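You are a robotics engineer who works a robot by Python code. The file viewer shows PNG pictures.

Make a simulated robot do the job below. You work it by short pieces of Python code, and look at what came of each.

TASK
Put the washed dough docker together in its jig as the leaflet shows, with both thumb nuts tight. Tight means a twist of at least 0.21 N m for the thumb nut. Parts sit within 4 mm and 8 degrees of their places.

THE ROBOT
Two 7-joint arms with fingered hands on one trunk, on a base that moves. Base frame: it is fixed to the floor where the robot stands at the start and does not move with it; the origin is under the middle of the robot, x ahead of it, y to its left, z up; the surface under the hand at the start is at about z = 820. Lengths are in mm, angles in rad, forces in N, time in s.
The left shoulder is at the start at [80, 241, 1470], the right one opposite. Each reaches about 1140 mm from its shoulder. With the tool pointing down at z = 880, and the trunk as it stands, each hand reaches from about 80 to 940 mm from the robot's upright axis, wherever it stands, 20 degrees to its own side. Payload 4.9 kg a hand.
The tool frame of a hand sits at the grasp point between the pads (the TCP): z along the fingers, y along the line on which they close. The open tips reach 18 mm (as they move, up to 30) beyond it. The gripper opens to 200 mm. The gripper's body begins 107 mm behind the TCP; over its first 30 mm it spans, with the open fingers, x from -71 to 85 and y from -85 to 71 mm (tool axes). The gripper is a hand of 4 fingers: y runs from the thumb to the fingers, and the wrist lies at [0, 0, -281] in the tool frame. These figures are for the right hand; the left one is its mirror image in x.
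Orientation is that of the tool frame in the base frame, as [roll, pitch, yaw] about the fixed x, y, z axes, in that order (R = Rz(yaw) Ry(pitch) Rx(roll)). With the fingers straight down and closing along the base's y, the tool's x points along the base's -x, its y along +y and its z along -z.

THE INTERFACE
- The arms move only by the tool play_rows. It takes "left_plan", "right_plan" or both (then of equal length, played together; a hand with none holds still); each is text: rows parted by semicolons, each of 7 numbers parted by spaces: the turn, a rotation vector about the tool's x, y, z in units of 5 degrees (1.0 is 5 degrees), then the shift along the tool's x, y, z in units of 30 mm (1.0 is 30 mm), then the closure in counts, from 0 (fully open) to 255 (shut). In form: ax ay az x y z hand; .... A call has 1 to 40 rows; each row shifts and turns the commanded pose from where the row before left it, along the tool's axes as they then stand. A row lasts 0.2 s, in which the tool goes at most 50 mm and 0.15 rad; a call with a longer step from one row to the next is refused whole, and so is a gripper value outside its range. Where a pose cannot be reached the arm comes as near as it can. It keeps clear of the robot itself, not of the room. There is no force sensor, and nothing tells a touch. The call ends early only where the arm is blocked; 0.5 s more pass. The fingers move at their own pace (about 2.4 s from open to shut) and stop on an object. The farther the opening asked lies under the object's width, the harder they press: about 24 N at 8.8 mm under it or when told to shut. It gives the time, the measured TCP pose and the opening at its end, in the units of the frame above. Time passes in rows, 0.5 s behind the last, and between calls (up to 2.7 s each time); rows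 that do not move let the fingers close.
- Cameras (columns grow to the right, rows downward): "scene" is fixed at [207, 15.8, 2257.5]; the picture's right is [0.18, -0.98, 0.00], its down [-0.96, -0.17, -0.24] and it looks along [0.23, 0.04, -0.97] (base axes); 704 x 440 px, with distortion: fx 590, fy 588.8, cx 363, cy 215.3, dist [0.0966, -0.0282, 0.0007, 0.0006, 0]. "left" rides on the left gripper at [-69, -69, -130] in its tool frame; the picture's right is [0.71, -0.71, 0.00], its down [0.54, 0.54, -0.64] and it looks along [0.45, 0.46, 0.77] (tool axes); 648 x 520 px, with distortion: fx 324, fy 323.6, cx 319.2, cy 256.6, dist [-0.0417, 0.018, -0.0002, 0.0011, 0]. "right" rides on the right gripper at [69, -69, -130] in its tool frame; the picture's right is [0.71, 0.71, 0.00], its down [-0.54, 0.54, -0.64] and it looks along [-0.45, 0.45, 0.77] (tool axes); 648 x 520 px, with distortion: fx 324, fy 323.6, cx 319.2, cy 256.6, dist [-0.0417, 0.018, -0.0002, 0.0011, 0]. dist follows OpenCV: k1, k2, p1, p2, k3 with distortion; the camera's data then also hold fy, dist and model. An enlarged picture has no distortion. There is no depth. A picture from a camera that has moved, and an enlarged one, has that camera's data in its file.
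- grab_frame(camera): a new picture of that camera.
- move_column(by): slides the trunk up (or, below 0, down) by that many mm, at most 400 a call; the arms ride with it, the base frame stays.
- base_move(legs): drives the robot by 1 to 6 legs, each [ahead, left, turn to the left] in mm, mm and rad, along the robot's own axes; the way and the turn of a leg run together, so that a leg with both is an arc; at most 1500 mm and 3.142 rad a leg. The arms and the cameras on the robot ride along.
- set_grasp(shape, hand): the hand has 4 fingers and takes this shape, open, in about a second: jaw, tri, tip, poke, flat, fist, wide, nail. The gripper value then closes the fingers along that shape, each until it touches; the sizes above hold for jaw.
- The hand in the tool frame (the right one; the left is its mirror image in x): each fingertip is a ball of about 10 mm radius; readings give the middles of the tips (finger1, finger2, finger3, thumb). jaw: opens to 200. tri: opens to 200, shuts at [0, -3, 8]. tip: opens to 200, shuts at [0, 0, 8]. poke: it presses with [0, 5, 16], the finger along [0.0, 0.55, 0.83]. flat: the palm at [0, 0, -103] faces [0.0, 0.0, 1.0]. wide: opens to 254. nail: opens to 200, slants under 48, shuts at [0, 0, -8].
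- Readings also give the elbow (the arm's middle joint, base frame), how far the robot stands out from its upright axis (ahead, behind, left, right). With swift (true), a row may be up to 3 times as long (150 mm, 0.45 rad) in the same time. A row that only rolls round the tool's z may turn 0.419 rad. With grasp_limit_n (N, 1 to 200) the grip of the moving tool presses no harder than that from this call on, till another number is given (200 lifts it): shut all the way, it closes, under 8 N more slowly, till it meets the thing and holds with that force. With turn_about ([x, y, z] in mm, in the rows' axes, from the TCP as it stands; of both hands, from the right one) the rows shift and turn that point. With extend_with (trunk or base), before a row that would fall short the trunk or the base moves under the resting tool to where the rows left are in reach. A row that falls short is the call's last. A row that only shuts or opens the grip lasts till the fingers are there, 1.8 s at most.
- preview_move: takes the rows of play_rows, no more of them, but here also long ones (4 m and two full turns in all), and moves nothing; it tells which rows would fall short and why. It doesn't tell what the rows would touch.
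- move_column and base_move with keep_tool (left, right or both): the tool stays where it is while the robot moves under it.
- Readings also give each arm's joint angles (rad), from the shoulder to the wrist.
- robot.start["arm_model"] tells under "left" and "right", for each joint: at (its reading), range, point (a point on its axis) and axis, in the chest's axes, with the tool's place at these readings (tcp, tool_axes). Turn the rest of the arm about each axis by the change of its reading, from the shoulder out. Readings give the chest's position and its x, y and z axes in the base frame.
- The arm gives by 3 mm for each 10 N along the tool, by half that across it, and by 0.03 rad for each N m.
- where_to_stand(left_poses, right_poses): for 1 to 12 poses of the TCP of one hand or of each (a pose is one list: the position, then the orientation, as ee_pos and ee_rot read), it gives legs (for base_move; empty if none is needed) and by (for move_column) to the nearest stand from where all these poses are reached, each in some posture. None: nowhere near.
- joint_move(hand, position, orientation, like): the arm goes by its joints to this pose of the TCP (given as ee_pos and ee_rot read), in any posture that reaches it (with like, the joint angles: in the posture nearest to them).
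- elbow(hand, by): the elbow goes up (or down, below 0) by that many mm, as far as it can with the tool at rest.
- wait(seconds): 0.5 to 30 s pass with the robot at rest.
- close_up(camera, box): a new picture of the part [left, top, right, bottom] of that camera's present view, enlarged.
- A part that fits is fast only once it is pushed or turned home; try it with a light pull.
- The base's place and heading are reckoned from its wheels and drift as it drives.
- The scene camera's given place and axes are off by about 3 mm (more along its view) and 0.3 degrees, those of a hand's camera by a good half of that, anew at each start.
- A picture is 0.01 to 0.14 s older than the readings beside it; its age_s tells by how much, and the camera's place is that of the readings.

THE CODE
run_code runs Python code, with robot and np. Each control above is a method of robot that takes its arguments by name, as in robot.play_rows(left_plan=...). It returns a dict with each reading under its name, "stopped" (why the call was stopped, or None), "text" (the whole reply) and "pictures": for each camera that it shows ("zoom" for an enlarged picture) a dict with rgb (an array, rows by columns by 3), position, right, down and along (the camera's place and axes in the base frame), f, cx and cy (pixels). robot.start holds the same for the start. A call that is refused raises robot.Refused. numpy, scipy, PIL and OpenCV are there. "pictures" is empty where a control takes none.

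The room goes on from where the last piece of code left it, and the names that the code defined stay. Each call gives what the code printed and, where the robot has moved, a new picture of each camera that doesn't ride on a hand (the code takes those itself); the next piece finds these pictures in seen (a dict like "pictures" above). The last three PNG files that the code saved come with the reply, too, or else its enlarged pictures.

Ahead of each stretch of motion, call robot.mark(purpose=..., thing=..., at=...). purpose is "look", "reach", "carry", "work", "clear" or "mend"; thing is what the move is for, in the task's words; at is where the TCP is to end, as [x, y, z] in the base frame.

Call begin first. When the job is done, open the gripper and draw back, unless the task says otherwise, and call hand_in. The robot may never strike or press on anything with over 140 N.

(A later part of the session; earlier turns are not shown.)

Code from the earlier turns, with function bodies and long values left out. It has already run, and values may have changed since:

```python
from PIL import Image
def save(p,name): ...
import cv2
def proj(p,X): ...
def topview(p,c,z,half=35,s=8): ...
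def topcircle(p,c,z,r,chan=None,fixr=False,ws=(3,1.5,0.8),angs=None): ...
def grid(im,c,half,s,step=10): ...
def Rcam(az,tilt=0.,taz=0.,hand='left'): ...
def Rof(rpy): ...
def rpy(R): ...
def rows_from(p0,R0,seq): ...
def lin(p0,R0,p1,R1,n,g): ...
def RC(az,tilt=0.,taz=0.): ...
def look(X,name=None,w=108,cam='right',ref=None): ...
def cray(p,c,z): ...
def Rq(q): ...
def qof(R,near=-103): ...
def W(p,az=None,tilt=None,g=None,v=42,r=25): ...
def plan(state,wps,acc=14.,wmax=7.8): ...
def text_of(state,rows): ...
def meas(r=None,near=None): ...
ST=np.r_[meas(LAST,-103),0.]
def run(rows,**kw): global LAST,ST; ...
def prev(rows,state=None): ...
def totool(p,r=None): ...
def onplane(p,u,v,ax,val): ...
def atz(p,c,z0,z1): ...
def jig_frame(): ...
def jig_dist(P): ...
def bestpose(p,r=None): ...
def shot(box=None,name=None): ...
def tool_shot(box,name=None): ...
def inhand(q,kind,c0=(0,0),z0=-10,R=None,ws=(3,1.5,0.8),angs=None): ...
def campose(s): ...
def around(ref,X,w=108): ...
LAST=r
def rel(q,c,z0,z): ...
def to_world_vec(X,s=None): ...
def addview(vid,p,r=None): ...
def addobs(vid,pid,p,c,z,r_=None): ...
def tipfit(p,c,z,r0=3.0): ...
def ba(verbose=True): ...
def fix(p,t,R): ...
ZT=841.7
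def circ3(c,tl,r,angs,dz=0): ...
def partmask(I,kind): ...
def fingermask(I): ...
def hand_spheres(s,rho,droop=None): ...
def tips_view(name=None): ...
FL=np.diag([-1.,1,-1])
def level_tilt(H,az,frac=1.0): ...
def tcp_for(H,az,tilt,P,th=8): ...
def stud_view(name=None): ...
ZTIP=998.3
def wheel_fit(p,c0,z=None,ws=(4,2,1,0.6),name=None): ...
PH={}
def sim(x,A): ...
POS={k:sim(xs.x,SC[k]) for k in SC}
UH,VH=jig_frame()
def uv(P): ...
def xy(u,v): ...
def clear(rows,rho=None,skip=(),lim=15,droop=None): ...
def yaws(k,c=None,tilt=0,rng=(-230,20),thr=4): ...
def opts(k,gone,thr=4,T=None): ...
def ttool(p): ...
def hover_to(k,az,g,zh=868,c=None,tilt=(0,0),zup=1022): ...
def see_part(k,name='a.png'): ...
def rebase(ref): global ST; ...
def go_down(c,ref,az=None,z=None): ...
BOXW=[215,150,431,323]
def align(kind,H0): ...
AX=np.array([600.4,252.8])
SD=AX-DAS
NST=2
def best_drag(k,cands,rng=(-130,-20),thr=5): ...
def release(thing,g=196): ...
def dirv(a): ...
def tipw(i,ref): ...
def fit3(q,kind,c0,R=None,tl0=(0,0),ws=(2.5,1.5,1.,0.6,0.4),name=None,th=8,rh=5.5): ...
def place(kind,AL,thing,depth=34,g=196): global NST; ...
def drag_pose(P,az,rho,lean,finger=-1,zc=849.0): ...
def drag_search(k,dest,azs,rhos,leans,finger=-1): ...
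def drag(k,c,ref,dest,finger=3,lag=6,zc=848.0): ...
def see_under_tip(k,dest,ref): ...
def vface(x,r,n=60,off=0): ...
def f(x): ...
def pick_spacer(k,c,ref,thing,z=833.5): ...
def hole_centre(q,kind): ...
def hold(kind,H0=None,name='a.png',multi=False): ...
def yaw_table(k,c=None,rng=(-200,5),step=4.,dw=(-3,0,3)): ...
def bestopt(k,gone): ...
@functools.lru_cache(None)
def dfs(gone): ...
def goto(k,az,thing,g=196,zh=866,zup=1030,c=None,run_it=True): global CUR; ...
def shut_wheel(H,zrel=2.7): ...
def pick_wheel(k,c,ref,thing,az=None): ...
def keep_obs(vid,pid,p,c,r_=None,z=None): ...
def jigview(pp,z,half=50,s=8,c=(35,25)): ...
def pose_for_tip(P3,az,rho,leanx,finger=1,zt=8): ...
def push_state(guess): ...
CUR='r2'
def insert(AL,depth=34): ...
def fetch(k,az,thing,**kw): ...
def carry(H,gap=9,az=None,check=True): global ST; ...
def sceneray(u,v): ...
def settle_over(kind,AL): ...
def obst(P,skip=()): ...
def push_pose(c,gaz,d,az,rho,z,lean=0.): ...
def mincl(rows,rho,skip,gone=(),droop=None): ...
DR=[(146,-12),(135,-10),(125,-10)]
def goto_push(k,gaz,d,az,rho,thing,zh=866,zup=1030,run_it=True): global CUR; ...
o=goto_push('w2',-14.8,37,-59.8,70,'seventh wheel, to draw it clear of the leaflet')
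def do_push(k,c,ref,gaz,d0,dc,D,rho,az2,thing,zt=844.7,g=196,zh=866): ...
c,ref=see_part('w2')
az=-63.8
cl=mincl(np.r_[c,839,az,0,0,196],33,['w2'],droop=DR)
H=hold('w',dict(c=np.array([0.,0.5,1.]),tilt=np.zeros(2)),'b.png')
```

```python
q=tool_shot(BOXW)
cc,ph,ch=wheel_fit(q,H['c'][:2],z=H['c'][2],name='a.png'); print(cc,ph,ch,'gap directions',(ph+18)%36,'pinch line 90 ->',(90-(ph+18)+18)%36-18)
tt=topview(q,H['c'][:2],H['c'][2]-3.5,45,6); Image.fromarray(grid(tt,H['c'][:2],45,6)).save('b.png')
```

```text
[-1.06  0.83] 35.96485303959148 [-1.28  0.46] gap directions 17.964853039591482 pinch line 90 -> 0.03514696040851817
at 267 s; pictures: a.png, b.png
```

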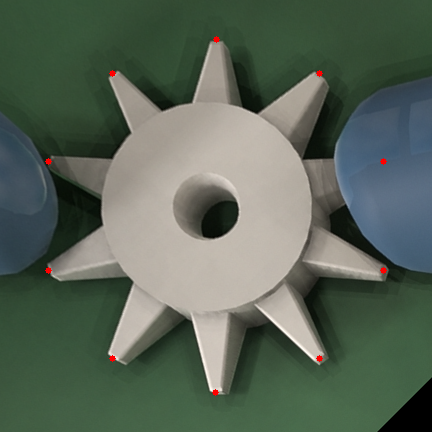

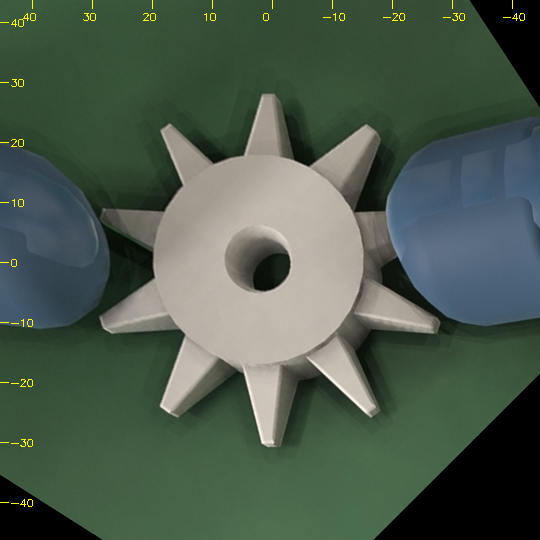

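```python
robot.mark(purpose='reach',thing='seventh wheel',at=[727.5,-32,839.5])
shut_wheel(H)
robot.mark(purpose='carry',thing='seventh wheel onto the axle',at=[600,252.7,975])
run([ST+np.r_[0,0,dz,0,0,0,0] for dz in (3,9,17)])
H=hold('w',dict(c=np.array([1.,0,1.5]),tilt=np.zeros(2)))
if H['err']>0.1 or H['c'][2]<-1.5 or np.linalg.norm(H['tilt'])>10 or LAST['right_finger_gap']<20: print('CHECK the hold')
elif carry(H): AL=settle_over('w',align('w',H))
```

```text
t=269.4 rows=8 cmd [727.42 -33.85 843.61 -63.8    0.     0.   255.  ] err [-1.92  0.25 -1.61  0.17 -0.14 -0.13] gap 24.7
  tips [[134.0, 0.2, -3.6], [0.1, 21.5, -6.2], [-132.7, 0.2, -2.3], [0.2, -24.0, -6.9]] q [1.054, 1.161, -1.951, 1.602, 1.119, -1.23, -1.651]
t=270.5 rows=3 cmd [727.42 -33.85 860.61 -63.8    0.     0.   255.  ] err [ 0.18  0.15 -3.01  0.17 -0.25 -0.1 ] gap 25.1
  tips [[131.9, 0.3, -3.0], [0.1, 21.5, -6.2], [-132.7, 0.2, -2.3], [0.2, -24.0, -6.9]] q [1.061, 1.178, -1.937, 1.63, 1.131, -1.251, -1.642]
held [ 1.08 -1.72  0.71] tilt [ 0.18 -0.41] err 0.036 274
17 {} every row is in reach
t=275.1 rows=17 cmd [ 599.43  253.51 1014.59  -93.5     0.      0.    255.  ] err [-5.03 -1.91  0.91  0.3  -0.27 -0.04] gap 24.3
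  tips [[132.4, -0.2, -1.7], [0.4, 22.3, -7.3], [-130.3, 0.0, -3.4], [0.2, -24.0, -6.9]] q [0.524, 1.241, -1.653, 1.742, 1.223, -1.545, -0.606]
held [ 1.07 -1.79  0.24] tilt [-0.38 -0.96] err 0.033 273
stud [588.33 201.2 ] 2.96 underside [ 597.25  251.76 1008.05] miss [-2.33 -0.21] off level deg 1.3 tcp err [-4.34 -1.2   1.2 ]
t=275.7 rows=2 cmd [ 601.41  253.69 1009.34  -93.5     0.      0.    255.  ] err [-2.11 -2.99  1.46  0.3  -0.18  0.03] gap 24.3
  tips [[132.4, -0.2, -1.7], [0.4, 22.3, -7.3], [-130.3, 0.0, -3.4], [0.2, -24.0, -6.9]] q [0.525, 1.236, -1.658, 1.731, 1.218, -1.539, -0.614]
held [ 1.1  -1.76  0.19] tilt [-0.37 -1.01] err 0.033 265
stud [589.58 201.36] 2.98 underside [ 601.15  250.68 1002.77] miss [ 0.31 -1.45] off level deg 1.2 tcp err [-2.42 -2.5   1.23]
at 276 s; pictures: scene, b.png, a.png
```

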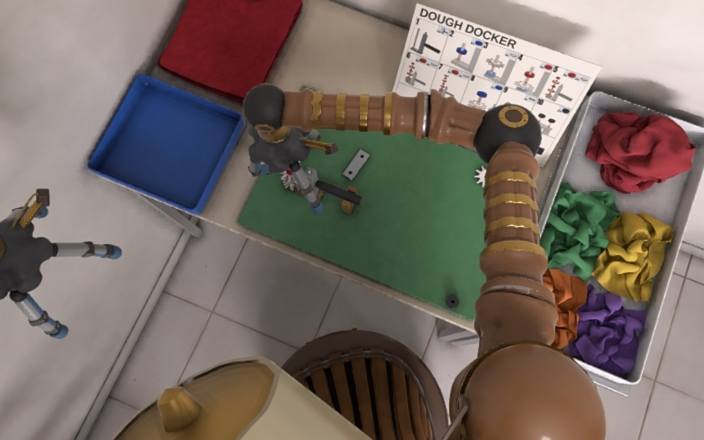

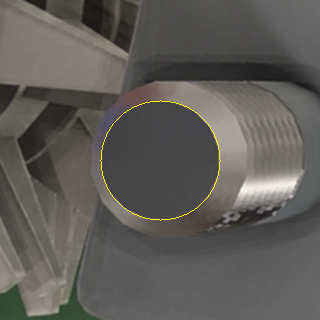

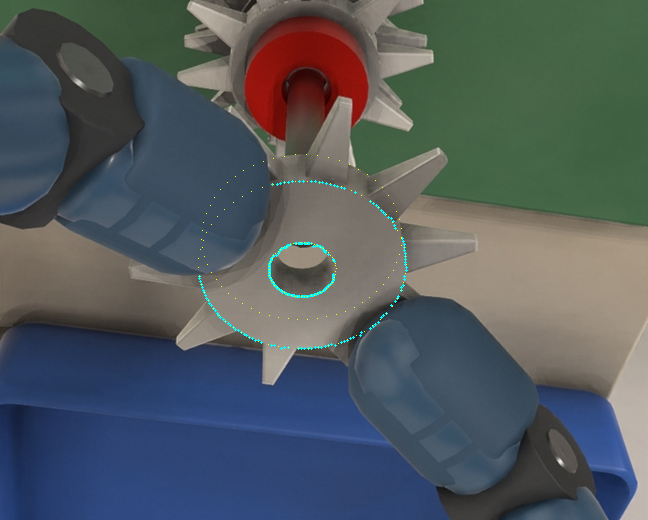

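```python
def deep_ok(AL,depth):
    p=ST.copy(); p[:2]-=AL['miss']; p[2]-=AL['under'][2]-ZTIP+depth; a=clear(p,23,skip=(CUR,),lim=12); p[6]=196; return a,clear(p,33,skip=(CUR,),lim=12)
for d in (34,42): print(d,deep_ok(AL,d))
a,b=deep_ok(AL,42); d=42 if min([v[0] for v in list(a.values())+list(b.values())]+[9])>4 else 34
print(place('w',AL,'seventh wheel',depth=d),NST)
```

```text
34 ({'axle': (7.8, 'th', 0)}, {})
42 ({'axle': (7.8, 'th', 0)}, {})
{}
t=277.4 rows=6 cmd [601.1  255.15 962.87 -93.5    0.     0.   255.  ] err [-1.1  -0.75  1.13  0.3  -0.18  0.03] gap 24.3
  tips [[132.4, -0.2, -1.7], [0.4, 22.3, -7.3], [-131.9, 0.2, -2.3], [0.2, -24.0, -6.9]] q [0.513, 1.18, -1.696, 1.667, 1.161, -1.489, -0.646]
held [ 0.76 -1.95  0.49] tilt [0.04 1.29] err 0.038 239
t=278.7 rows=1 cmd [601.1  255.15 962.87 -93.5    0.     0.   196.  ] err [-0.9  -0.35  1.03  0.3  -0.27 -0.04] gap 47.0
  tips [[145.3, -0.7, -13.1], [-0.3, 32.9, -8.1], [-144.7, 0.2, -13.3], [0.5, -32.6, -8.3]] q [0.513, 1.18, -1.696, 1.667, 1.161, -1.489, -0.646]
True 14
at 279 s; pictures: scene, a.png, c.png
```

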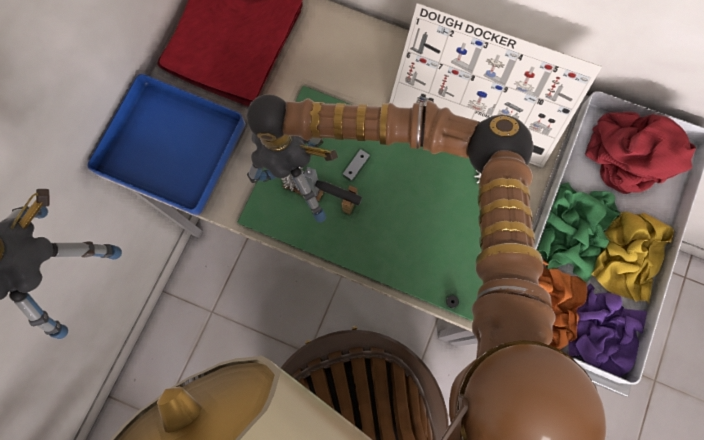

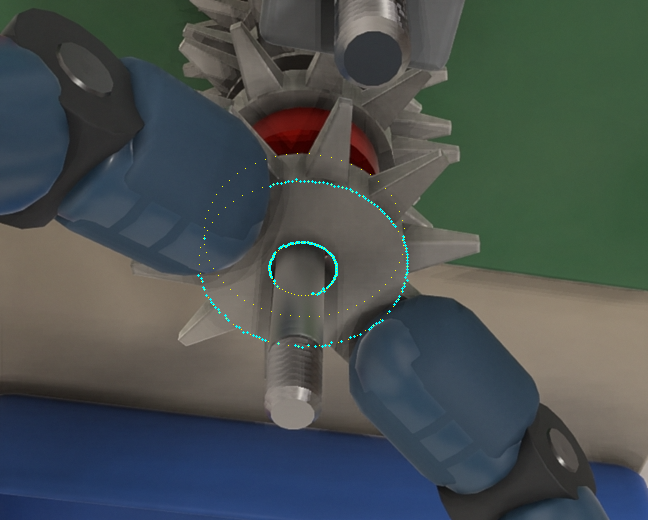

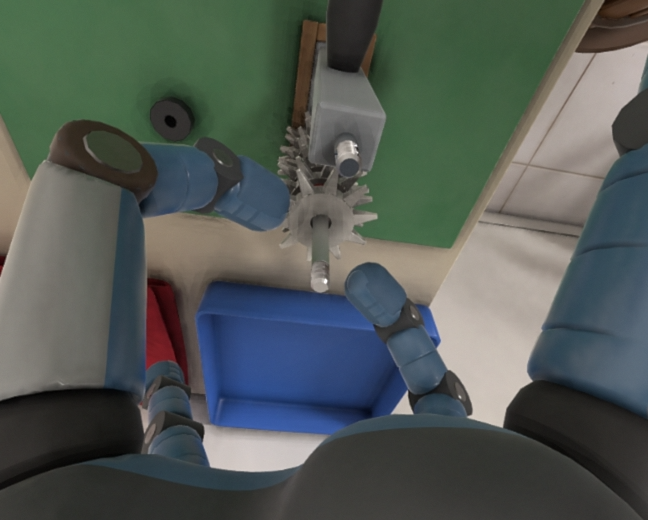

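```python
Hs=hold('w',dict(c=np.array([0.5,-2,-10.]),tilt=np.zeros(2)),'a.png'); print('top of stack',Hs['t']+Hs['R']@FL@Hs['c'],'expected z',841.7+8*NST)
_obst3=obst
def obst(P,skip=()):
    D=_obst3(P,skip)
    for k in ('n1','n2'):
        if k in POS and k not in skip:
            D[k]=np.hypot(np.maximum(np.linalg.norm(P[:,:2]-POS[k],axis=1)-15.3,0),np.maximum(P[:,2]-850.2,0))
    return D
UAZ=np.degrees(np.arctan2(UH[1],UH[0])); print(UAZ)
for az in (-120,-126,-132,-140):
    for rho in (60,70):
        print('push',az,rho,[mincl(push_pose(POS['r7'],UAZ,d,az,rho,844.5),rho,['r7']) for d in (28,-8)])
for D in (20,25,30):
    c=POS['r7']-D*UH
    print(D,[(az,min([(v[0],o) for o,v in mincl(np.r_[c,833.7,az,0,0,200],31,['r7'],droop=DR).items()]+[(20,'')])) for az in range(-135,-100,4)])
```

```text
held [3.43 2.15 0.01] tilt [-7.64 -2.36] err 0.104 141
top of stack [601.42 258.8  964.18] expected z 953.7
-102.4508872678861
push -120 60 [{'bin': (6.8, 'th', 0)}, {}]
push -120 70 [{'bin': (14.1, 'th', 0)}, {}]
push -126 60 [{'bin': (5.9, 'th', 0)}, {'n2': (18.8, 'f1', 0)}]
push -126 70 [{'bin': (13.6, 'th', 0)}, {'n2': (13.8, 'f1', 0)}]
push -132 60 [{'bin': (5.3, 'th', 0)}, {'n2': (8.5, 'f1', 0)}]
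push -132 70 [{'bin': (13.2, 'th', 0)}, {'n2': (6.8, 'f1', 0)}]
push -140 60 [{'bin': (4.7, 'th', 0), 'n2': (15.8, 'f1', 0)}, {'n2': (6.3, 'f1', 0)}]
push -140 70 [{'bin': (12.8, 'th', 0), 'n2': (9.8, 'f1', 0)}, {'n2': (6.3, 'f1', 0)}]
20 [(-135, (-0.6, 'bin')), (-131, (0.7, 'bin')), (-127, (2.3, 'bin')), (-123, (4.3, 'bin')), (-119, (6.7, 'bin')), (-115, (-1.6, 'bin')), (-111, (-10.0, 'bin')), (-107, (-11.6, 'bin')), (-103, (-12.7, 'bin'))]
25 [(-135, (4.4, 'bin')), (-131, (3.7, 'w4')), (-127, (5.4, 'w4')), (-123, (9.3, 'bin')), (-119, (11.7, 'bin')), (-115, (3.4, 'bin')), (-111, (-5.0, 'bin')), (-107, (-10.6, 'bin')), (-103, (-11.9, 'bin'))]
30 [(-135, (2.9, 'w4')), (-131, (2.8, 'w4')), (-127, (5.6, 'w4')), (-123, (10.9, 'w4')), (-119, (16.7, 'bin')), (-115, (8.4, 'bin')), (-111, (-0.0, 'bin')), (-107, (-8.0, 'bin')), (-103, (-10.9, 'bin'))]
at 279 s; pictures: a.png
```

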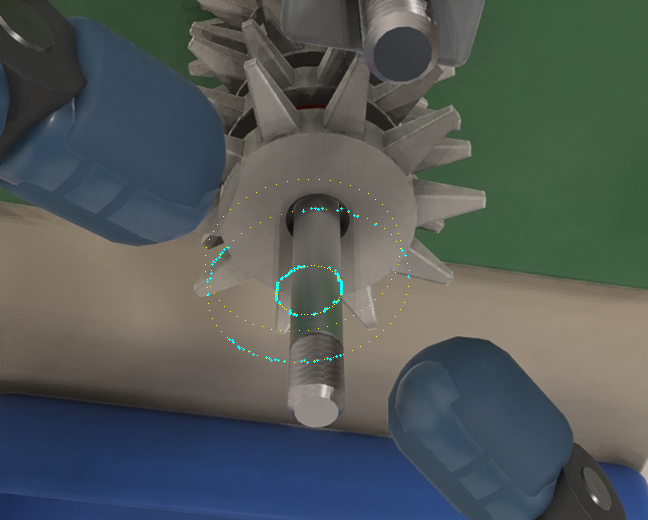

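```python
def overlay(p,circles,name):
    im=np.asarray(p['rgb']).astype(np.uint8).copy(); an=np.linspace(0,2*np.pi,72,endpoint=False)
    for c,z,r in circles:
        for u,v in proj(p,np.stack([c[0]+r*np.cos(an),c[1]+r*np.sin(an),np.full(72,z)],1)): cv2.circle(im,(int(round(u)),int(round(v))),1,(255,255,0),-1)
    Image.fromarray(im).save(name)
ref=shot(); p=shot(around(ref,np.r_[AX,955],w=170)); overlay(p,[(AX,841.7+8*NST,17),(AX,841.7+8*NST,5.5),(AX,ZTIP,3),(SD,ZTIP,3)],'c.png')
o=goto_push('r7',UAZ,28,-121,70,'seventh red spacer, to draw it clear of the bin')
```

```text
20 {} every row is in reach
t=283.2 rows=20 cmd [ 481.81 -211.14  874.   -121.      0.      0.    102.  ] err [ 0.39 -0.86 -1.2   0.3   0.01 -0.27] gap 118.8
  tips [[145.3, -0.7, -13.1], [-0.3, 69.2, 8.1], [-145.7, -0.2, -12.6], [-0.4, -68.6, 7.8]] q [1.695, 1.302, -2.349, 2.279, 0.817, -1.215, -0.527]
r7 [ 504.87 -250.99] 13.5 0.001 was [ 504.79 -251.72]
tcp [ 481.91 -212.19  872.82] offset [ 22.96 -38.8 ]
thumb [ 499.25 -278.53  864.73] f2 [ 465.11 -145.03  865.01]
at 283 s; pictures: scene, c.png, a.png, b.png
```

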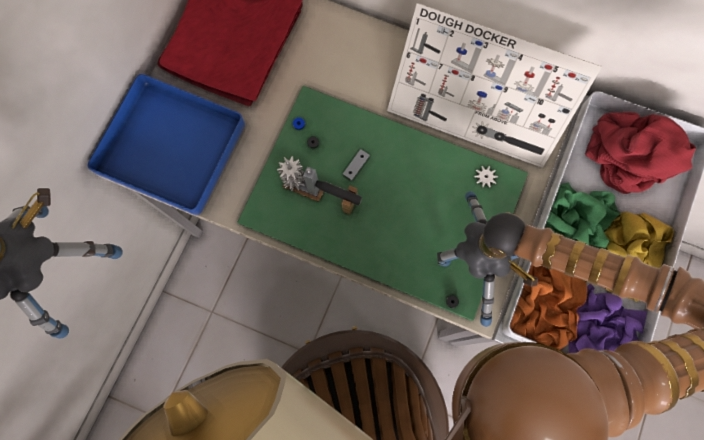

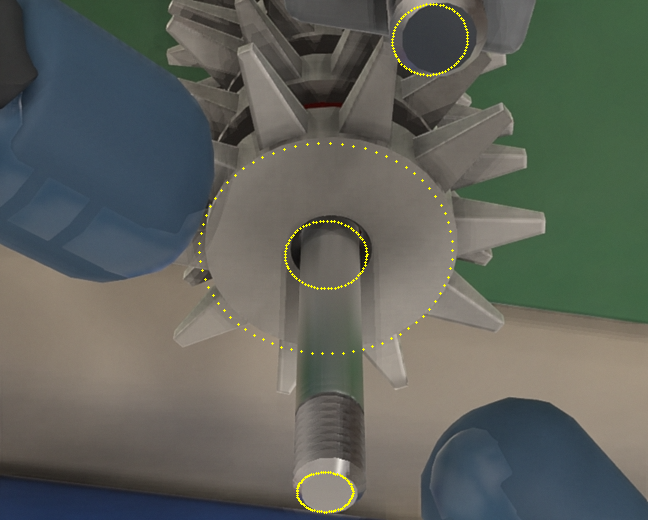

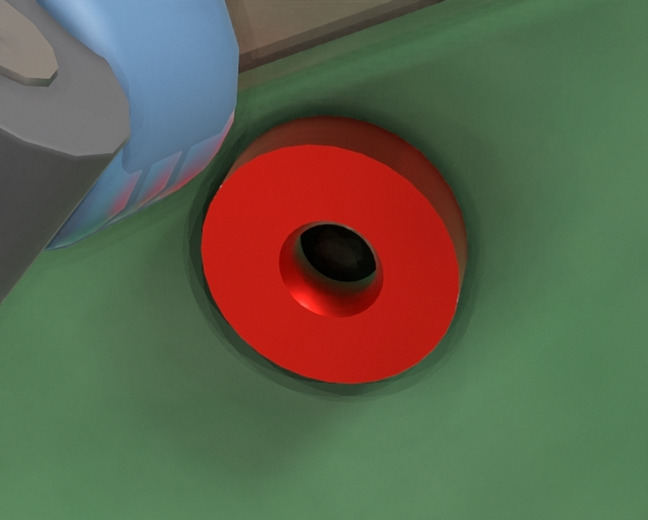

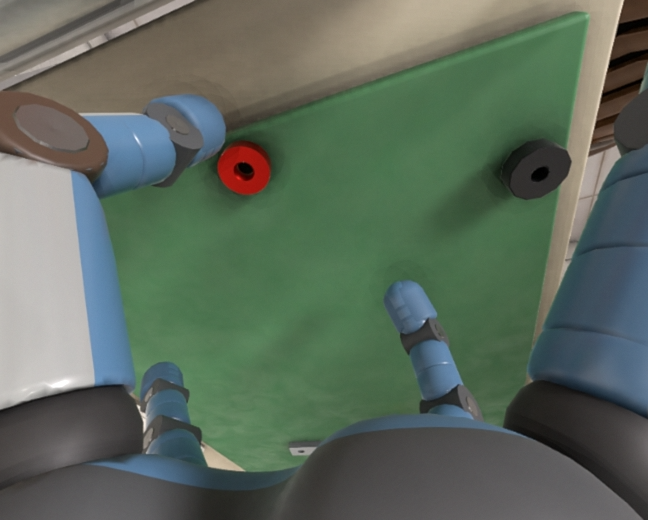

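```python
c,ref=o
NUTV1=shot(around(ref,np.r_[POS['n2'],843],w=108),'c.png')
c2=do_push('r7',c,ref,UAZ,28,21.5,29,70,-120,'seventh red spacer, drawn clear of the bin',zt=845.0,g=200)
ref=shot(name='b.png')
rgb=np.asarray(ref['rgb']).astype(float); m=(rgb[...,0]>120)&(rgb[...,0]>2.5*rgb[...,1]); print(m.sum())
tt=topview(ref,c2,ZT,30,4).astype(float); m=(tt[...,0]>120)&(tt[...,0]>2.5*tt[...,1]); ii,jj=np.nonzero(m); POS['r7']=c2-(np.array([ii.mean(),jj.mean()])-119.5)/4; print(POS['r7'],c2)
c,ref=see_part('r7'); print(uv(c))
```

```text
{} {} every row is in reach
t=287.6 rows=16 cmd [ 511.12 -222.67  866.   -120.      0.      0.    200.  ] err [-0.82  0.87 -2.3   0.05  0.04 -0.14] gap 40.5
  tips [[142.1, -0.9, -10.4], [0.3, 26.7, -9.4], [-142.7, -0.3, -8.9], [-0.2, -30.4, -8.9]] q [1.667, 1.311, -2.32, 2.204, 0.871, -1.18, -0.59]
1264
[ 511.91 -224.37] [ 511.12 -222.67]
r7 [ 512.52 -224.58] 13.44 0.007 was [ 511.91 -224.37]
tcp [ 511.05 -221.52  863.98] offset [ 1.46 -3.07]
(np.float64(485.10349727008713), np.float64(17.10912094608851))
at 288 s; pictures: scene, c.png, b.png, a.png
```

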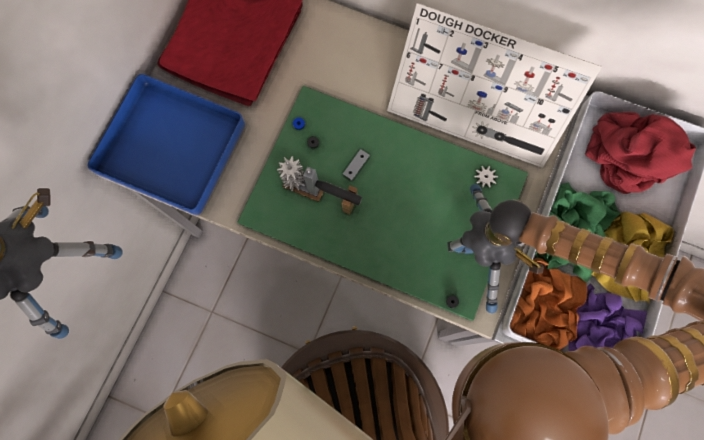

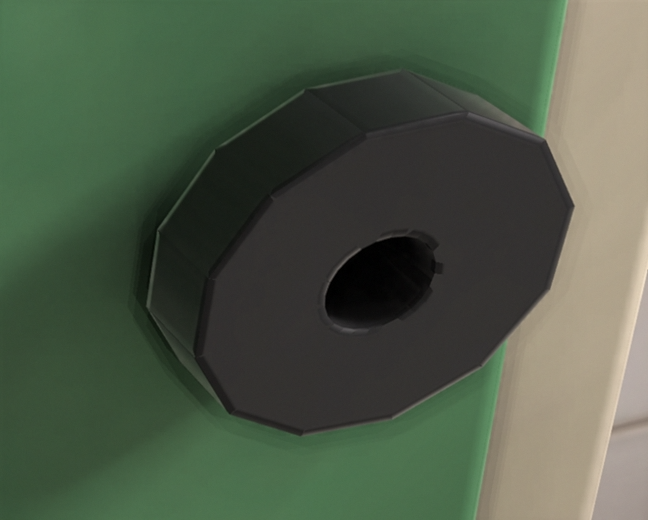

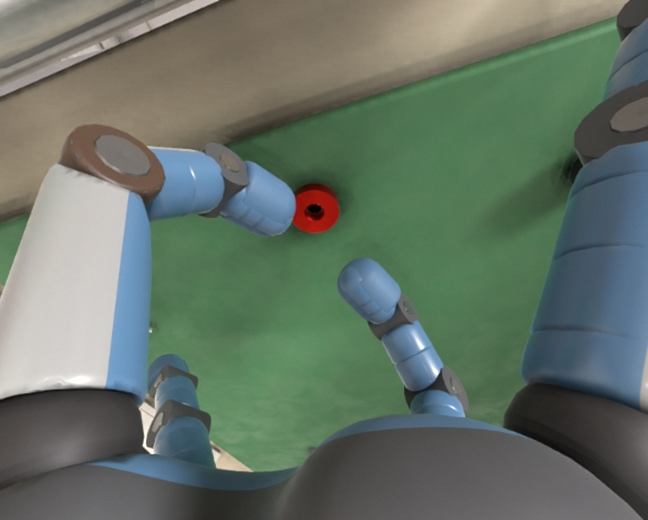

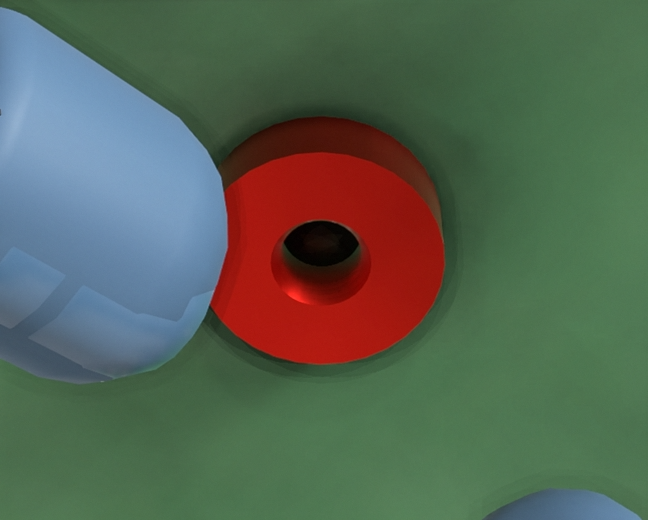

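```python
print(mincl(np.r_[c,833.7,-120,0,0,200],31,['r7'],droop=DR))
robot.mark(purpose='reach',thing='seventh red spacer',at=np.r_[c,834].tolist())
H=pick_spacer('r7',c+0.8*dirv(105),ref,'seventh red spacer',z=834.0)
if H and carry(H): AL=settle_over('r',align('r',H))
```

```text
{'bin': (14.2, 'th', 0), 'w4': (13.9, 'f3', 0)}
t=288.9 rows=5 cmd [ 512.31 -223.81  834.   -120.      0.      0.    200.  ] err [-0.01  0.11  1.7   0.05  0.04 -0.14] gap 42.8
  tips [[139.4, 0.6, -6.7], [0.7, 31.2, -7.9], [-145.6, 0.2, -12.4], [0.2, -32.0, -8.6]] q [1.656, 1.274, -2.349, 2.143, 0.841, -1.148, -0.602]
held [-0.36 -2.01  5.75] tilt [-0.57 -0.37] err 0.038 255
t=291.0 rows=4 cmd [ 511.64 -223.99  832.5  -120.      0.      0.    255.  ] err [ 0.76  0.59  3.    0.05 -0.64 -0.27] gap 20.6
  tips [[130.4, 0.2, -0.9], [0.0, 20.7, -6.2], [-132.6, 0.0, -2.9], [0.1, -19.6, -8.6]] q [1.663, 1.272, -2.354, 2.149, 0.82, -1.143, -0.595]
t=292.0 rows=3 cmd [ 511.64 -223.99  851.5  -120.      0.      0.    255.  ] err [-1.14 -1.01  2.7  -0.01 -0.02 -0.16] gap 20.4
  tips [[121.0, -0.8, 4.3], [-0.8, 20.2, -7.6], [-132.2, -0.6, -1.9], [-0.8, -18.8, -8.0]] q [1.663, 1.302, -2.332, 2.183, 0.86, -1.164, -0.593]
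held [ 2.01 -0.61  3.67] tilt [ 7.88 -3.32] err 0.029 195
20 {} every row is in reach
t=297.0 rows=20 cmd [ 599.67  251.61 1011.71  -93.5    -2.74    8.1   255.  ] err [-2.77  1.19 -1.01  0.02 -0.11  0.05] gap 20.4
  tips [[121.0, -0.8, 4.3], [-0.8, 20.2, -7.6], [-132.2, -0.6, -1.9], [-0.8, -18.8, -8.0]] q [0.414, 1.344, -1.745, 1.663, 1.3, -1.567, -0.545]
held [ 2.42 -0.65  3.22] tilt [ 8.58 -3.86] err 0.024 255
stud [589.11 203.31] 2.99 underside [ 598.88  254.88 1006.24] miss [-1.48  0.8 ] off level deg 0.9 tcp err [-2.87  1.59 -0.6 ]
t=297.7 rows=2 cmd [ 600.93  250.93 1008.27  -93.5    -2.74    8.1   255.  ] err [-2.43  2.07 -1.07  0.01 -0.03 -0.03] gap 20.4
  tips [[121.0, -0.8, 4.3], [-0.8, 20.2, -7.6], [-132.2, -0.6, -1.9], [-0.8, -18.8, -8.0]] q [0.414, 1.34, -1.749, 1.655, 1.297, -1.564, -0.552]
held [ 2.39 -0.68  3.27] tilt [ 8.57 -3.84] err 0.031 255
stud [589.23 203.42] 2.98 underside [ 601.22  254.99 1002.93] miss [0.74 0.8 ] off level deg 0.9 tcp err [-1.78  2.42 -0.53]
at 298 s; pictures: scene, b.png, a.png
```

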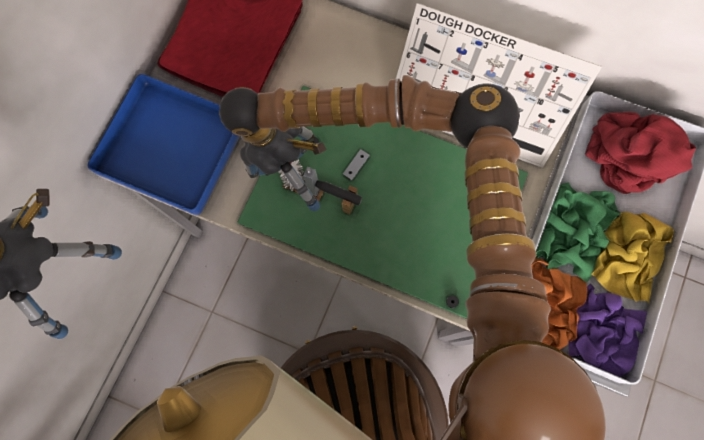

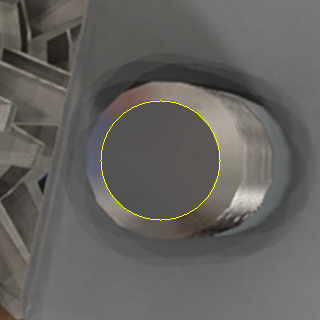

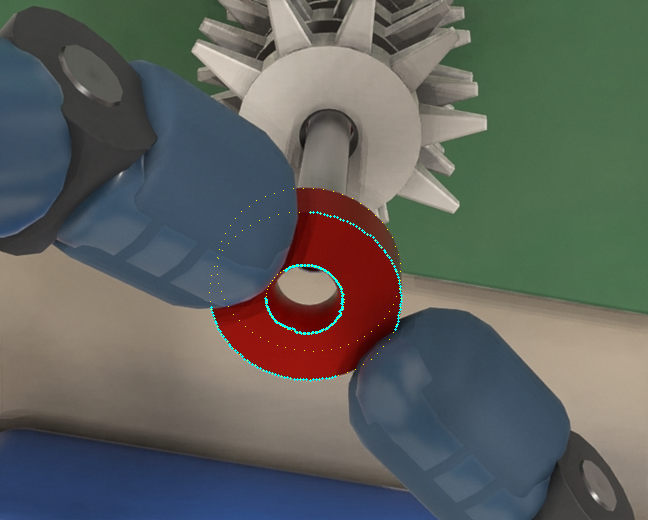

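```python
print(deep_ok(AL,34))
print(place('r',AL,'seventh red spacer',depth=34),NST)
ref=shot(); p=shot(around(ref,np.r_[AX,965],w=170)); overlay(p,[(AX,841.7+8*NST,13.5),(AX,841.7+8*NST,5.5),(AX,ZTIP,3),(SD,ZTIP,3)],'b.png')
```

```text
({'axle': (8.1, 'f2', 0), 'stack': (10.7, 'f2', 0)}, {'stack': (9.4, 'f2', 0)})
{}
t=299.3 rows=6 cmd [600.19 250.12 969.64 -93.5   -2.74   8.1  255.  ] err [-0.89  0.18 -0.24  0.02 -0.11  0.05] gap 20.4
  tips [[121.0, -0.8, 4.3], [-0.8, 20.2, -7.6], [-132.2, -0.6, -1.9], [-0.8, -18.8, -8.0]] q [0.408, 1.3, -1.789, 1.616, 1.255, -1.518, -0.564]
held [ 2.39 -0.9   3.89] tilt [ 9.44 -5.93] err 0.023 183
t=301.0 rows=1 cmd [600.19 250.12 969.64 -93.5   -2.74   8.1  196.  ] err [-0.89 -0.22 -0.34  0.02 -0.11  0.05] gap 47.6
  tips [[145.2, 0.2, -13.2], [-0.1, 32.5, -7.7], [-142.8, 0.2, -10.3], [-0.3, -32.5, -8.2]] q [0.408, 1.3, -1.789, 1.618, 1.255, -1.518, -0.564]
True 15
at 301 s; pictures: scene, a.png, c.png, b.png
```

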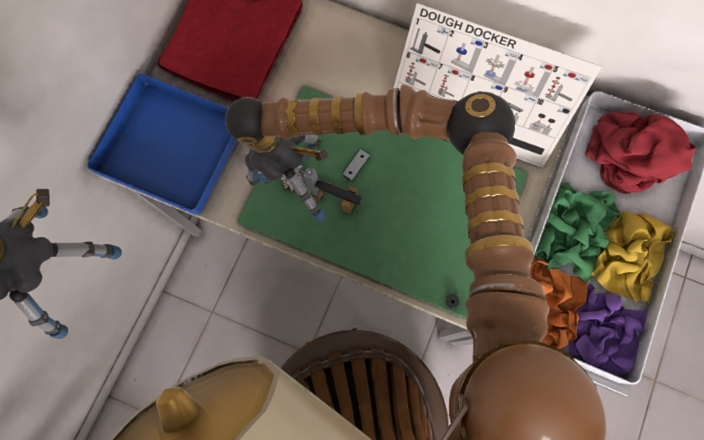

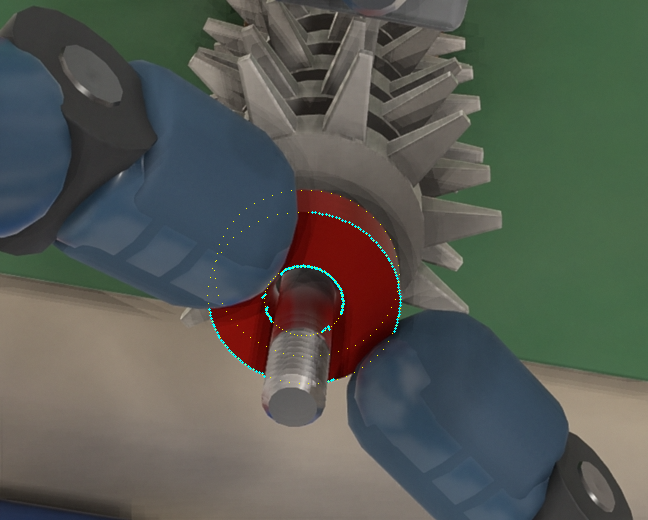

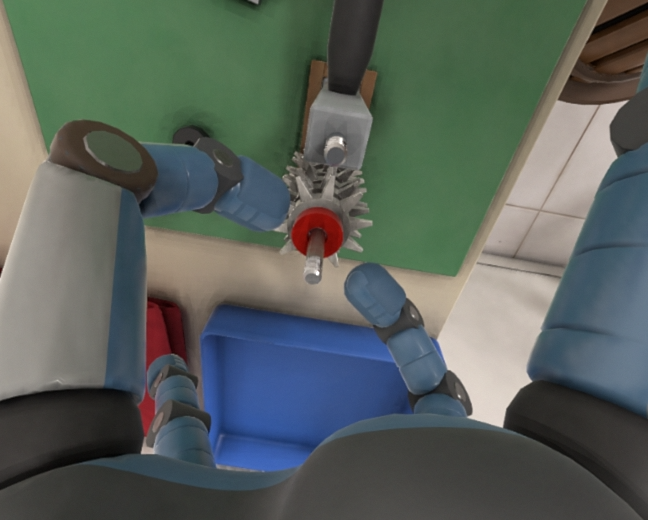

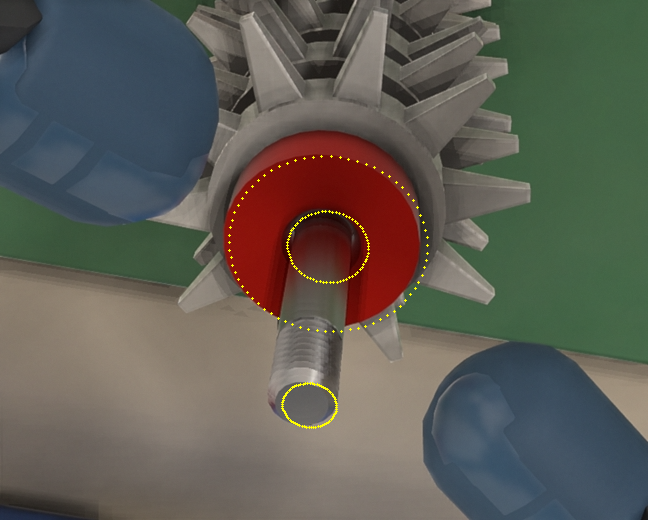

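```python
o=goto_push('w4',-62.6,37,-89,80,'eighth wheel, to draw it clear of the leaflet')
```

```text
19 {'stud': (11.5, 'f2', 4), 'stack': (9.3, 'f2', 0)} every row is in reach
t=305.4 rows=19 cmd [ 657.53 -192.67  874.    -89.      0.      0.     76.5 ] err [ 0.67 -0.13 -0.7   0.04  0.11 -0.1 ] gap 138.4
  tips [[146.3, 0.5, -13.0], [0.1, 80.1, 8.0], [-144.4, -0.1, -12.1], [-0.3, -78.8, 8.2]] q [1.417, 1.312, -2.114, 1.892, 1.121, -1.162, -1.276]
w4 spikes [ 698.53 -215.28] hole [ 698.58 -215.47] phase 27.6 was [ 698.05 -215.39] 27.4
tcp [ 658.83 -192.89  873.72] offset [ 39.76 -22.58]
thumb [ 715.79 -247.32  865.42] f2 [ 601.06 -137.38  865.83]
at 305 s; pictures: scene, a.png, b.png
```

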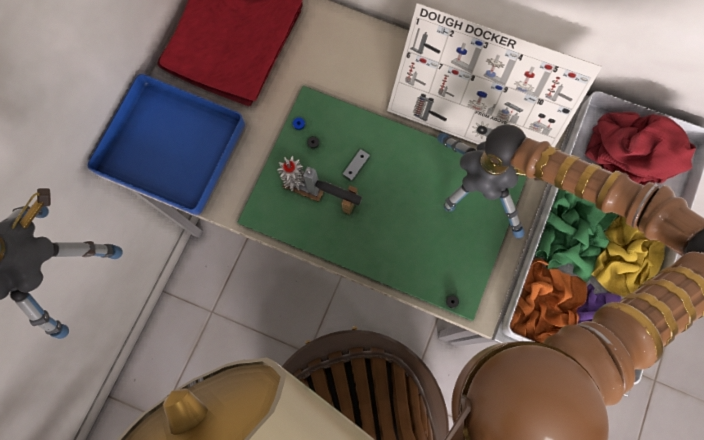

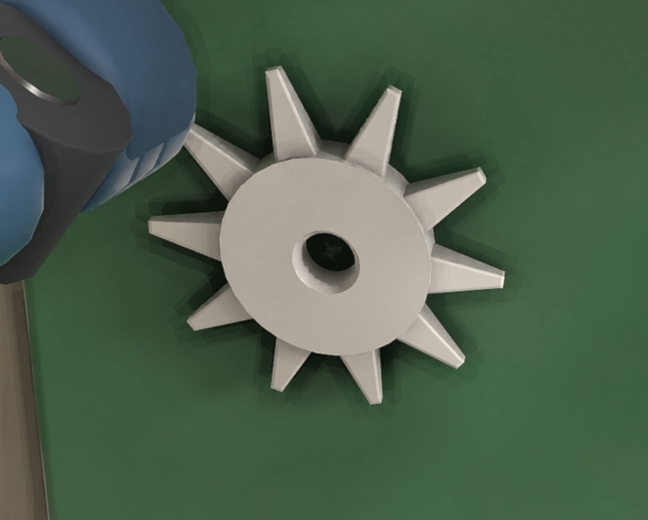

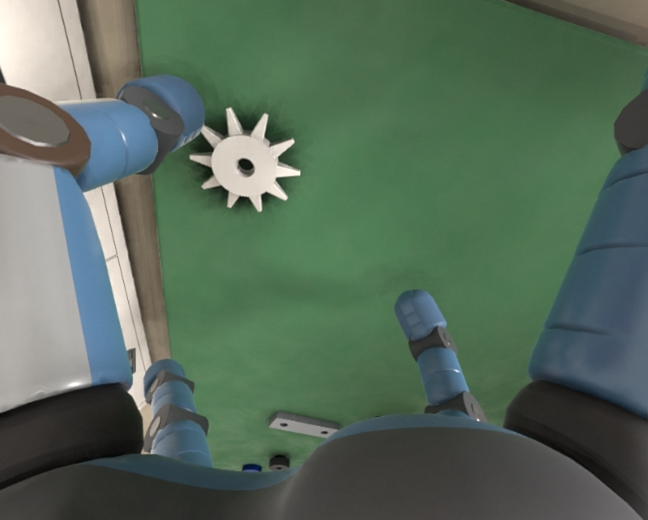

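```python
c,ref=o
c2=do_push('w4',c,ref,PH['w4']+18-108,37,22,32,80,-71.4,'eighth wheel, drawn clear of the leaflet',zt=844.4)
ref=shot(name='b.png')
tt=topview(ref,c2,ZT,45,4).astype(float); m=(tt[...,0]>120)&(tt[...,0]>0.97*tt[...,1])&(tt[...,0]>tt[...,2]); 
from scipy import ndimage as ndi
d=ndi.distance_transform_edt(ndi.binary_fill_holes(m)); i,j=np.unravel_index(d.argmax(),d.shape); POS['w4']=c2-(np.array([i,j])-179.5)/4; print(POS['w4'],c2)
c,ref=see_part('w4'); print(uv(c))
```

```text
{} {} every row is in reach
t=310.2 rows=18 cmd [ 683.78 -187.1   866.    -71.4     0.      0.    196.  ] err [-0.08 -0.8   0.8  -0.14 -0.18  0.09] gap 47.3
  tips [[145.2, 0.3, -11.8], [-0.3, 33.1, -8.3], [-144.6, -0.3, -12.0], [0.1, -33.1, -8.2]] q [1.346, 1.344, -2.129, 1.815, 1.173, -1.107, -1.588]
[ 682.15 -182.97] [ 683.78 -187.1 ]
w4 spikes [ 681.7 -182.3] hole [ 681.98 -182.64] phase 25.2 was [ 682.15 -182.97] 27.6
tcp [ 683.36 -187.25  866.32] offset [-1.39  4.62]
(np.float64(407.607833828868), np.float64(173.54014814773137))
at 310 s; pictures: scene, b.png, a.png
```

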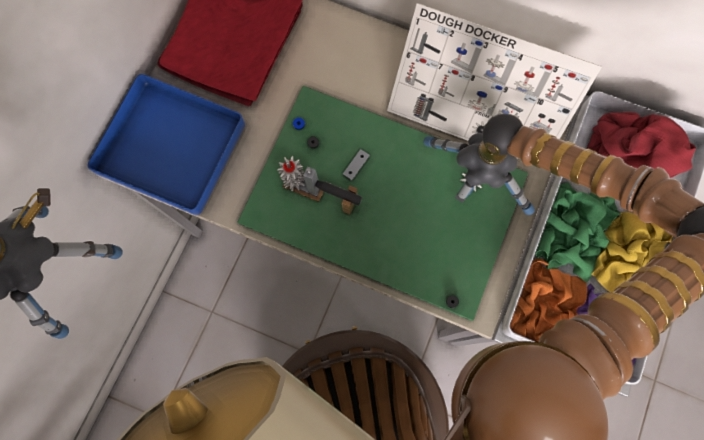

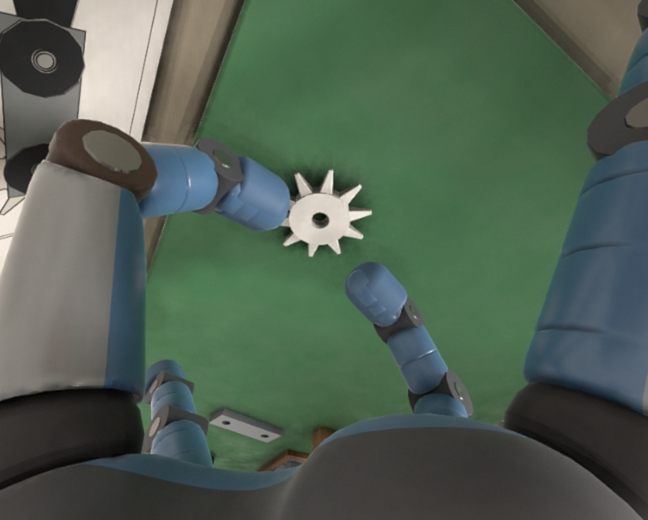

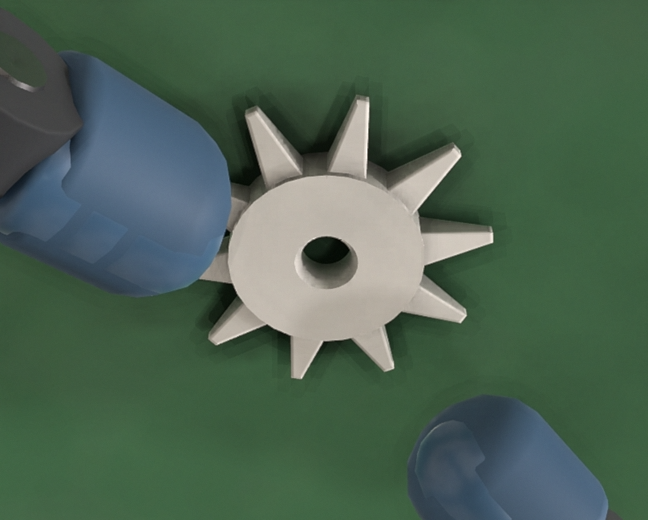

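```python
def pick_wheel(k,c,ref,thing,az=None,z=840.8):
    POS[k]=c
    go_down(c,ref,az=az,z=z)
    H=hold('w',dict(c=np.array([0.5,0,1.]),tilt=np.zeros(2)),'b.png')
    if H['err']>0.1 or np.linalg.norm(H['c'][:2])>4 or H['c'][2]<-1.9 or np.linalg.norm(H['tilt'])>2.5: print('CHECK at the bottom'); return None
    shut_wheel(H)
    robot.mark(purpose='carry',thing=thing+' onto the axle',at=[600,252.7,975])
    run([ST+np.r_[0,0,dz,0,0,0,0] for dz in (3,9,17)])
    H=hold('w',dict(c=np.array([1.,0,1.5]),tilt=np.zeros(2)))
    if H['err']>0.1 or H['c'][2]<-1.5 or np.linalg.norm(H['tilt'])>10 or LAST['right_finger_gap']<20: print('CHECK the hold'); return None
    return H
az=PH['w4']+18-45-72
print(az,mincl(np.r_[c,839,az,0,0,196],33,['w4'],droop=DR))
robot.mark(purpose='reach',thing='eighth wheel',at=np.r_[c,839].tolist())
H=pick_wheel('w4',c,ref,'eighth wheel',az=az)
if H and carry(H): AL=settle_over('w',align('w',H))
```

```text
-73.83912199040006 {}
t=311.4 rows=4 cmd [ 681.98 -182.64  840.8   -73.84    0.      0.    196.  ] err [ 0.92  1.84 -0.5   0.24  0.   -0.07] gap 47.4
  tips [[145.2, 0.3, -11.8], [-0.3, 33.1, -8.3], [-144.6, -0.3, -12.0], [0.1, -33.1, -8.2]] q [1.328, 1.299, -2.143, 1.77, 1.145, -1.093, -1.555]
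held [-1.56 -0.16  1.24] tilt [ 0.12 -0.04] err 0.034 323
t=313.7 rows=8 cmd [ 681.21 -184.31  840.34  -73.84    0.      0.    255.  ] err [ 0.79  1.31  0.56  0.24  0.   -0.07] gap 24.2
  tips [[145.2, 0.3, -11.8], [-0.4, 34.9, -5.3], [-144.6, -0.3, -12.0], [0.2, -14.1, -4.4]] q [1.335, 1.302, -2.143, 1.773, 1.147, -1.093, -1.56]
t=314.8 rows=3 cmd [ 681.21 -184.31  857.34  -73.84    0.      0.    255.  ] err [ 1.09  0.81 -1.94  0.24  0.08 -0.04] gap 26.1
  tips [[129.7, 0.2, -0.4], [0.5, 37.0, -5.3], [-128.9, 0.0, -0.3], [-0.2, -13.0, -4.9]] q [1.342, 1.319, -2.131, 1.801, 1.155, -1.108, -1.552]
held [2.19 5.36 3.49] tilt [13.81  3.14] err 0.103 132
CHECK the hold
at 315 s; pictures: scene, b.png, a.png
```

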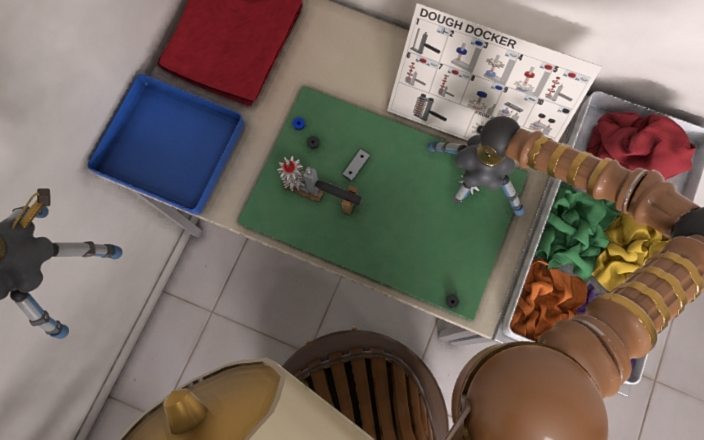

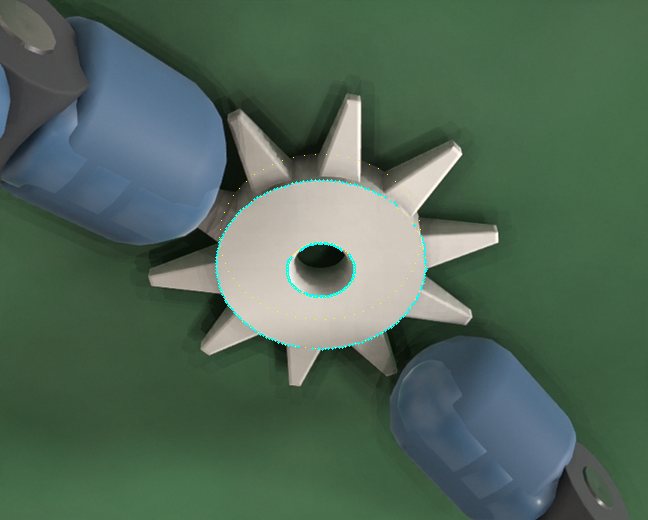

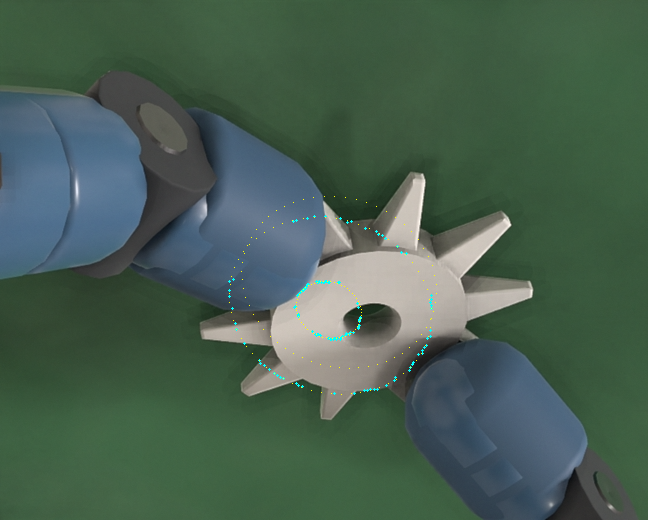

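```python
H=hold('w',dict(c=np.array([1.,11.5,1.5]),tilt=np.array([-3.,-3.])),'a.png'); print(H['t'])
```

```text
held [ 1.35 14.7   0.42] tilt [-8.   -0.28] err 0.048 291
[ 682.23 -183.36  855.56]
at 315 s; pictures: a.png
```

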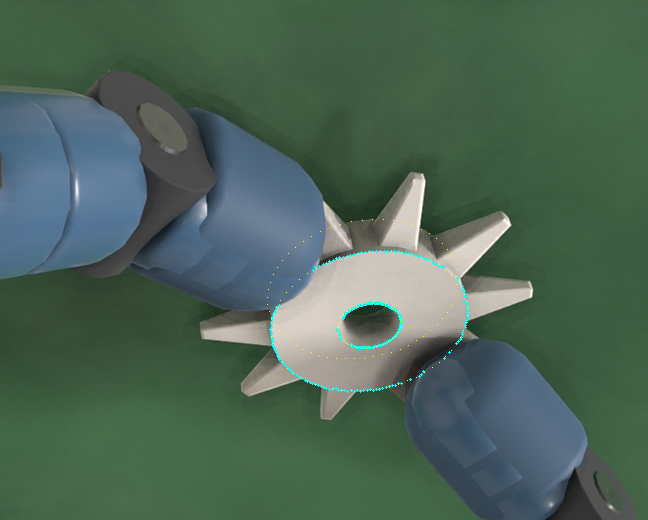

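```python
if carry(H): AL=align('w',H)
```

```text
19 {} every row is in reach
t=319.6 rows=19 cmd [ 609.99  241.24 1012.84  -93.5     5.51   -5.81  255.  ] err [-4.29 -0.64  1.06  0.26 -0.39 -0.19] gap 26.3
  tips [[121.9, 0.4, 3.9], [0.5, 37.0, -5.3], [-120.8, -0.1, 3.6], [-0.7, -12.1, -5.7]] q [0.607, 1.323, -1.737, 1.74, 1.379, -1.344, -0.684]
held [ 1.5  15.12  0.45] tilt [-9.31 -0.43] err 0.045 310
stud [589.17 202.54] 3.02 underside [ 597.58  252.71 1008.64] miss [-2.84 -0.6 ] off level deg 1.5 tcp err [-3.76 -0.56  1.26]
at 320 s; pictures: scene, b.png, a.png
```

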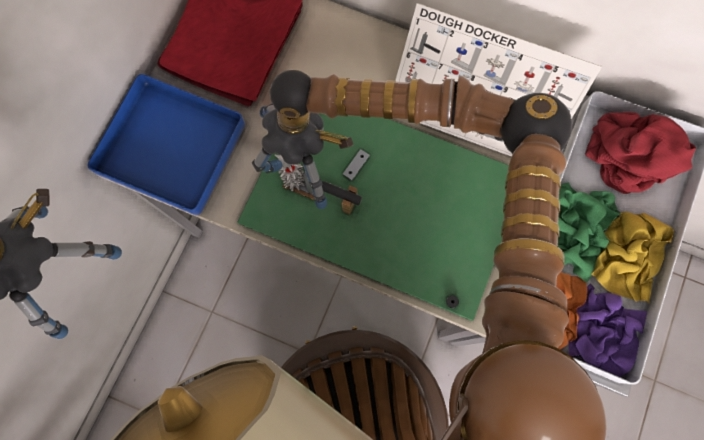

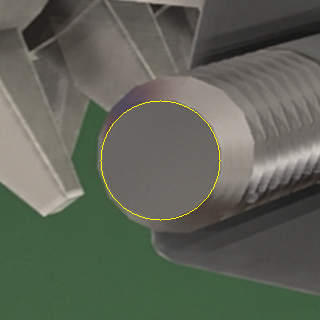

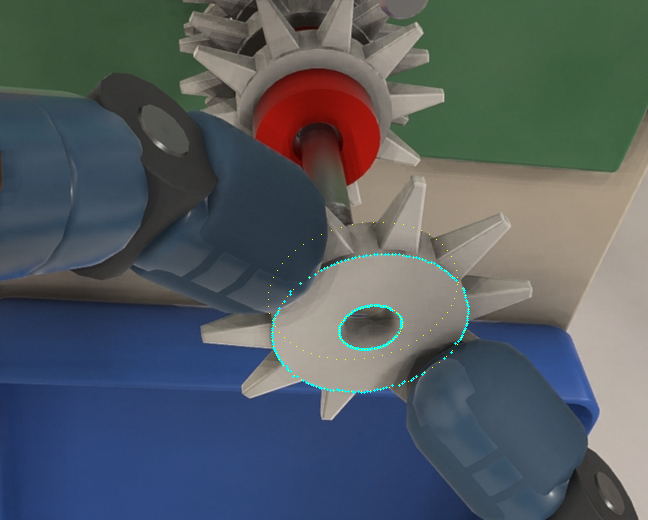

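```python
AL=settle_over('w',AL)
if AL['ok'] and np.linalg.norm(AL['miss'])<2.5:
    insert(AL,30); H=hold('w',AL['H']); print(H['t']+H['R']@FL@H['c'])
```

```text
t=320.5 rows=3 cmd [ 612.4   241.75 1007.01  -93.5     5.51   -5.81  255.  ] err [-3.2  -2.05  1.99  0.25 -0.31 -0.11] gap 26.3
  tips [[121.9, 0.4, 3.9], [0.5, 37.0, -5.3], [-120.8, -0.1, 3.6], [-0.7, -12.1, -5.7]] q [0.604, 1.316, -1.74, 1.724, 1.375, -1.339, -0.698]
held [ 1.5  15.12  0.46] tilt [-9.36 -0.51] err 0.046 314
stud [589.19 202.08] 3.0 underside [ 601.15  252.43 1003.07] miss [ 0.71 -0.41] off level deg 1.6 tcp err [-2.63 -1.35  1.53]
{'axle': (-7.6, 'f2', 4)}
t=321.9 rows=5 cmd [611.69 242.17 972.24 -93.5    5.51  -5.81 255.  ] err [-2.39 -0.47 -0.84  0.25 -0.31 -0.11] gap 26.3
  tips [[121.9, 0.4, 3.9], [0.5, 37.0, -5.3], [-120.8, -0.1, 3.6], [-0.7, -12.1, -5.7]] q [0.597, 1.269, -1.77, 1.686, 1.332, -1.309, -0.714]
held [ 1.54 15.18  0.41] tilt [-9.4  -0.53] err 0.043 277
[600.14 253.72 974.15]
at 322 s; pictures: scene, b.png, a.png
```

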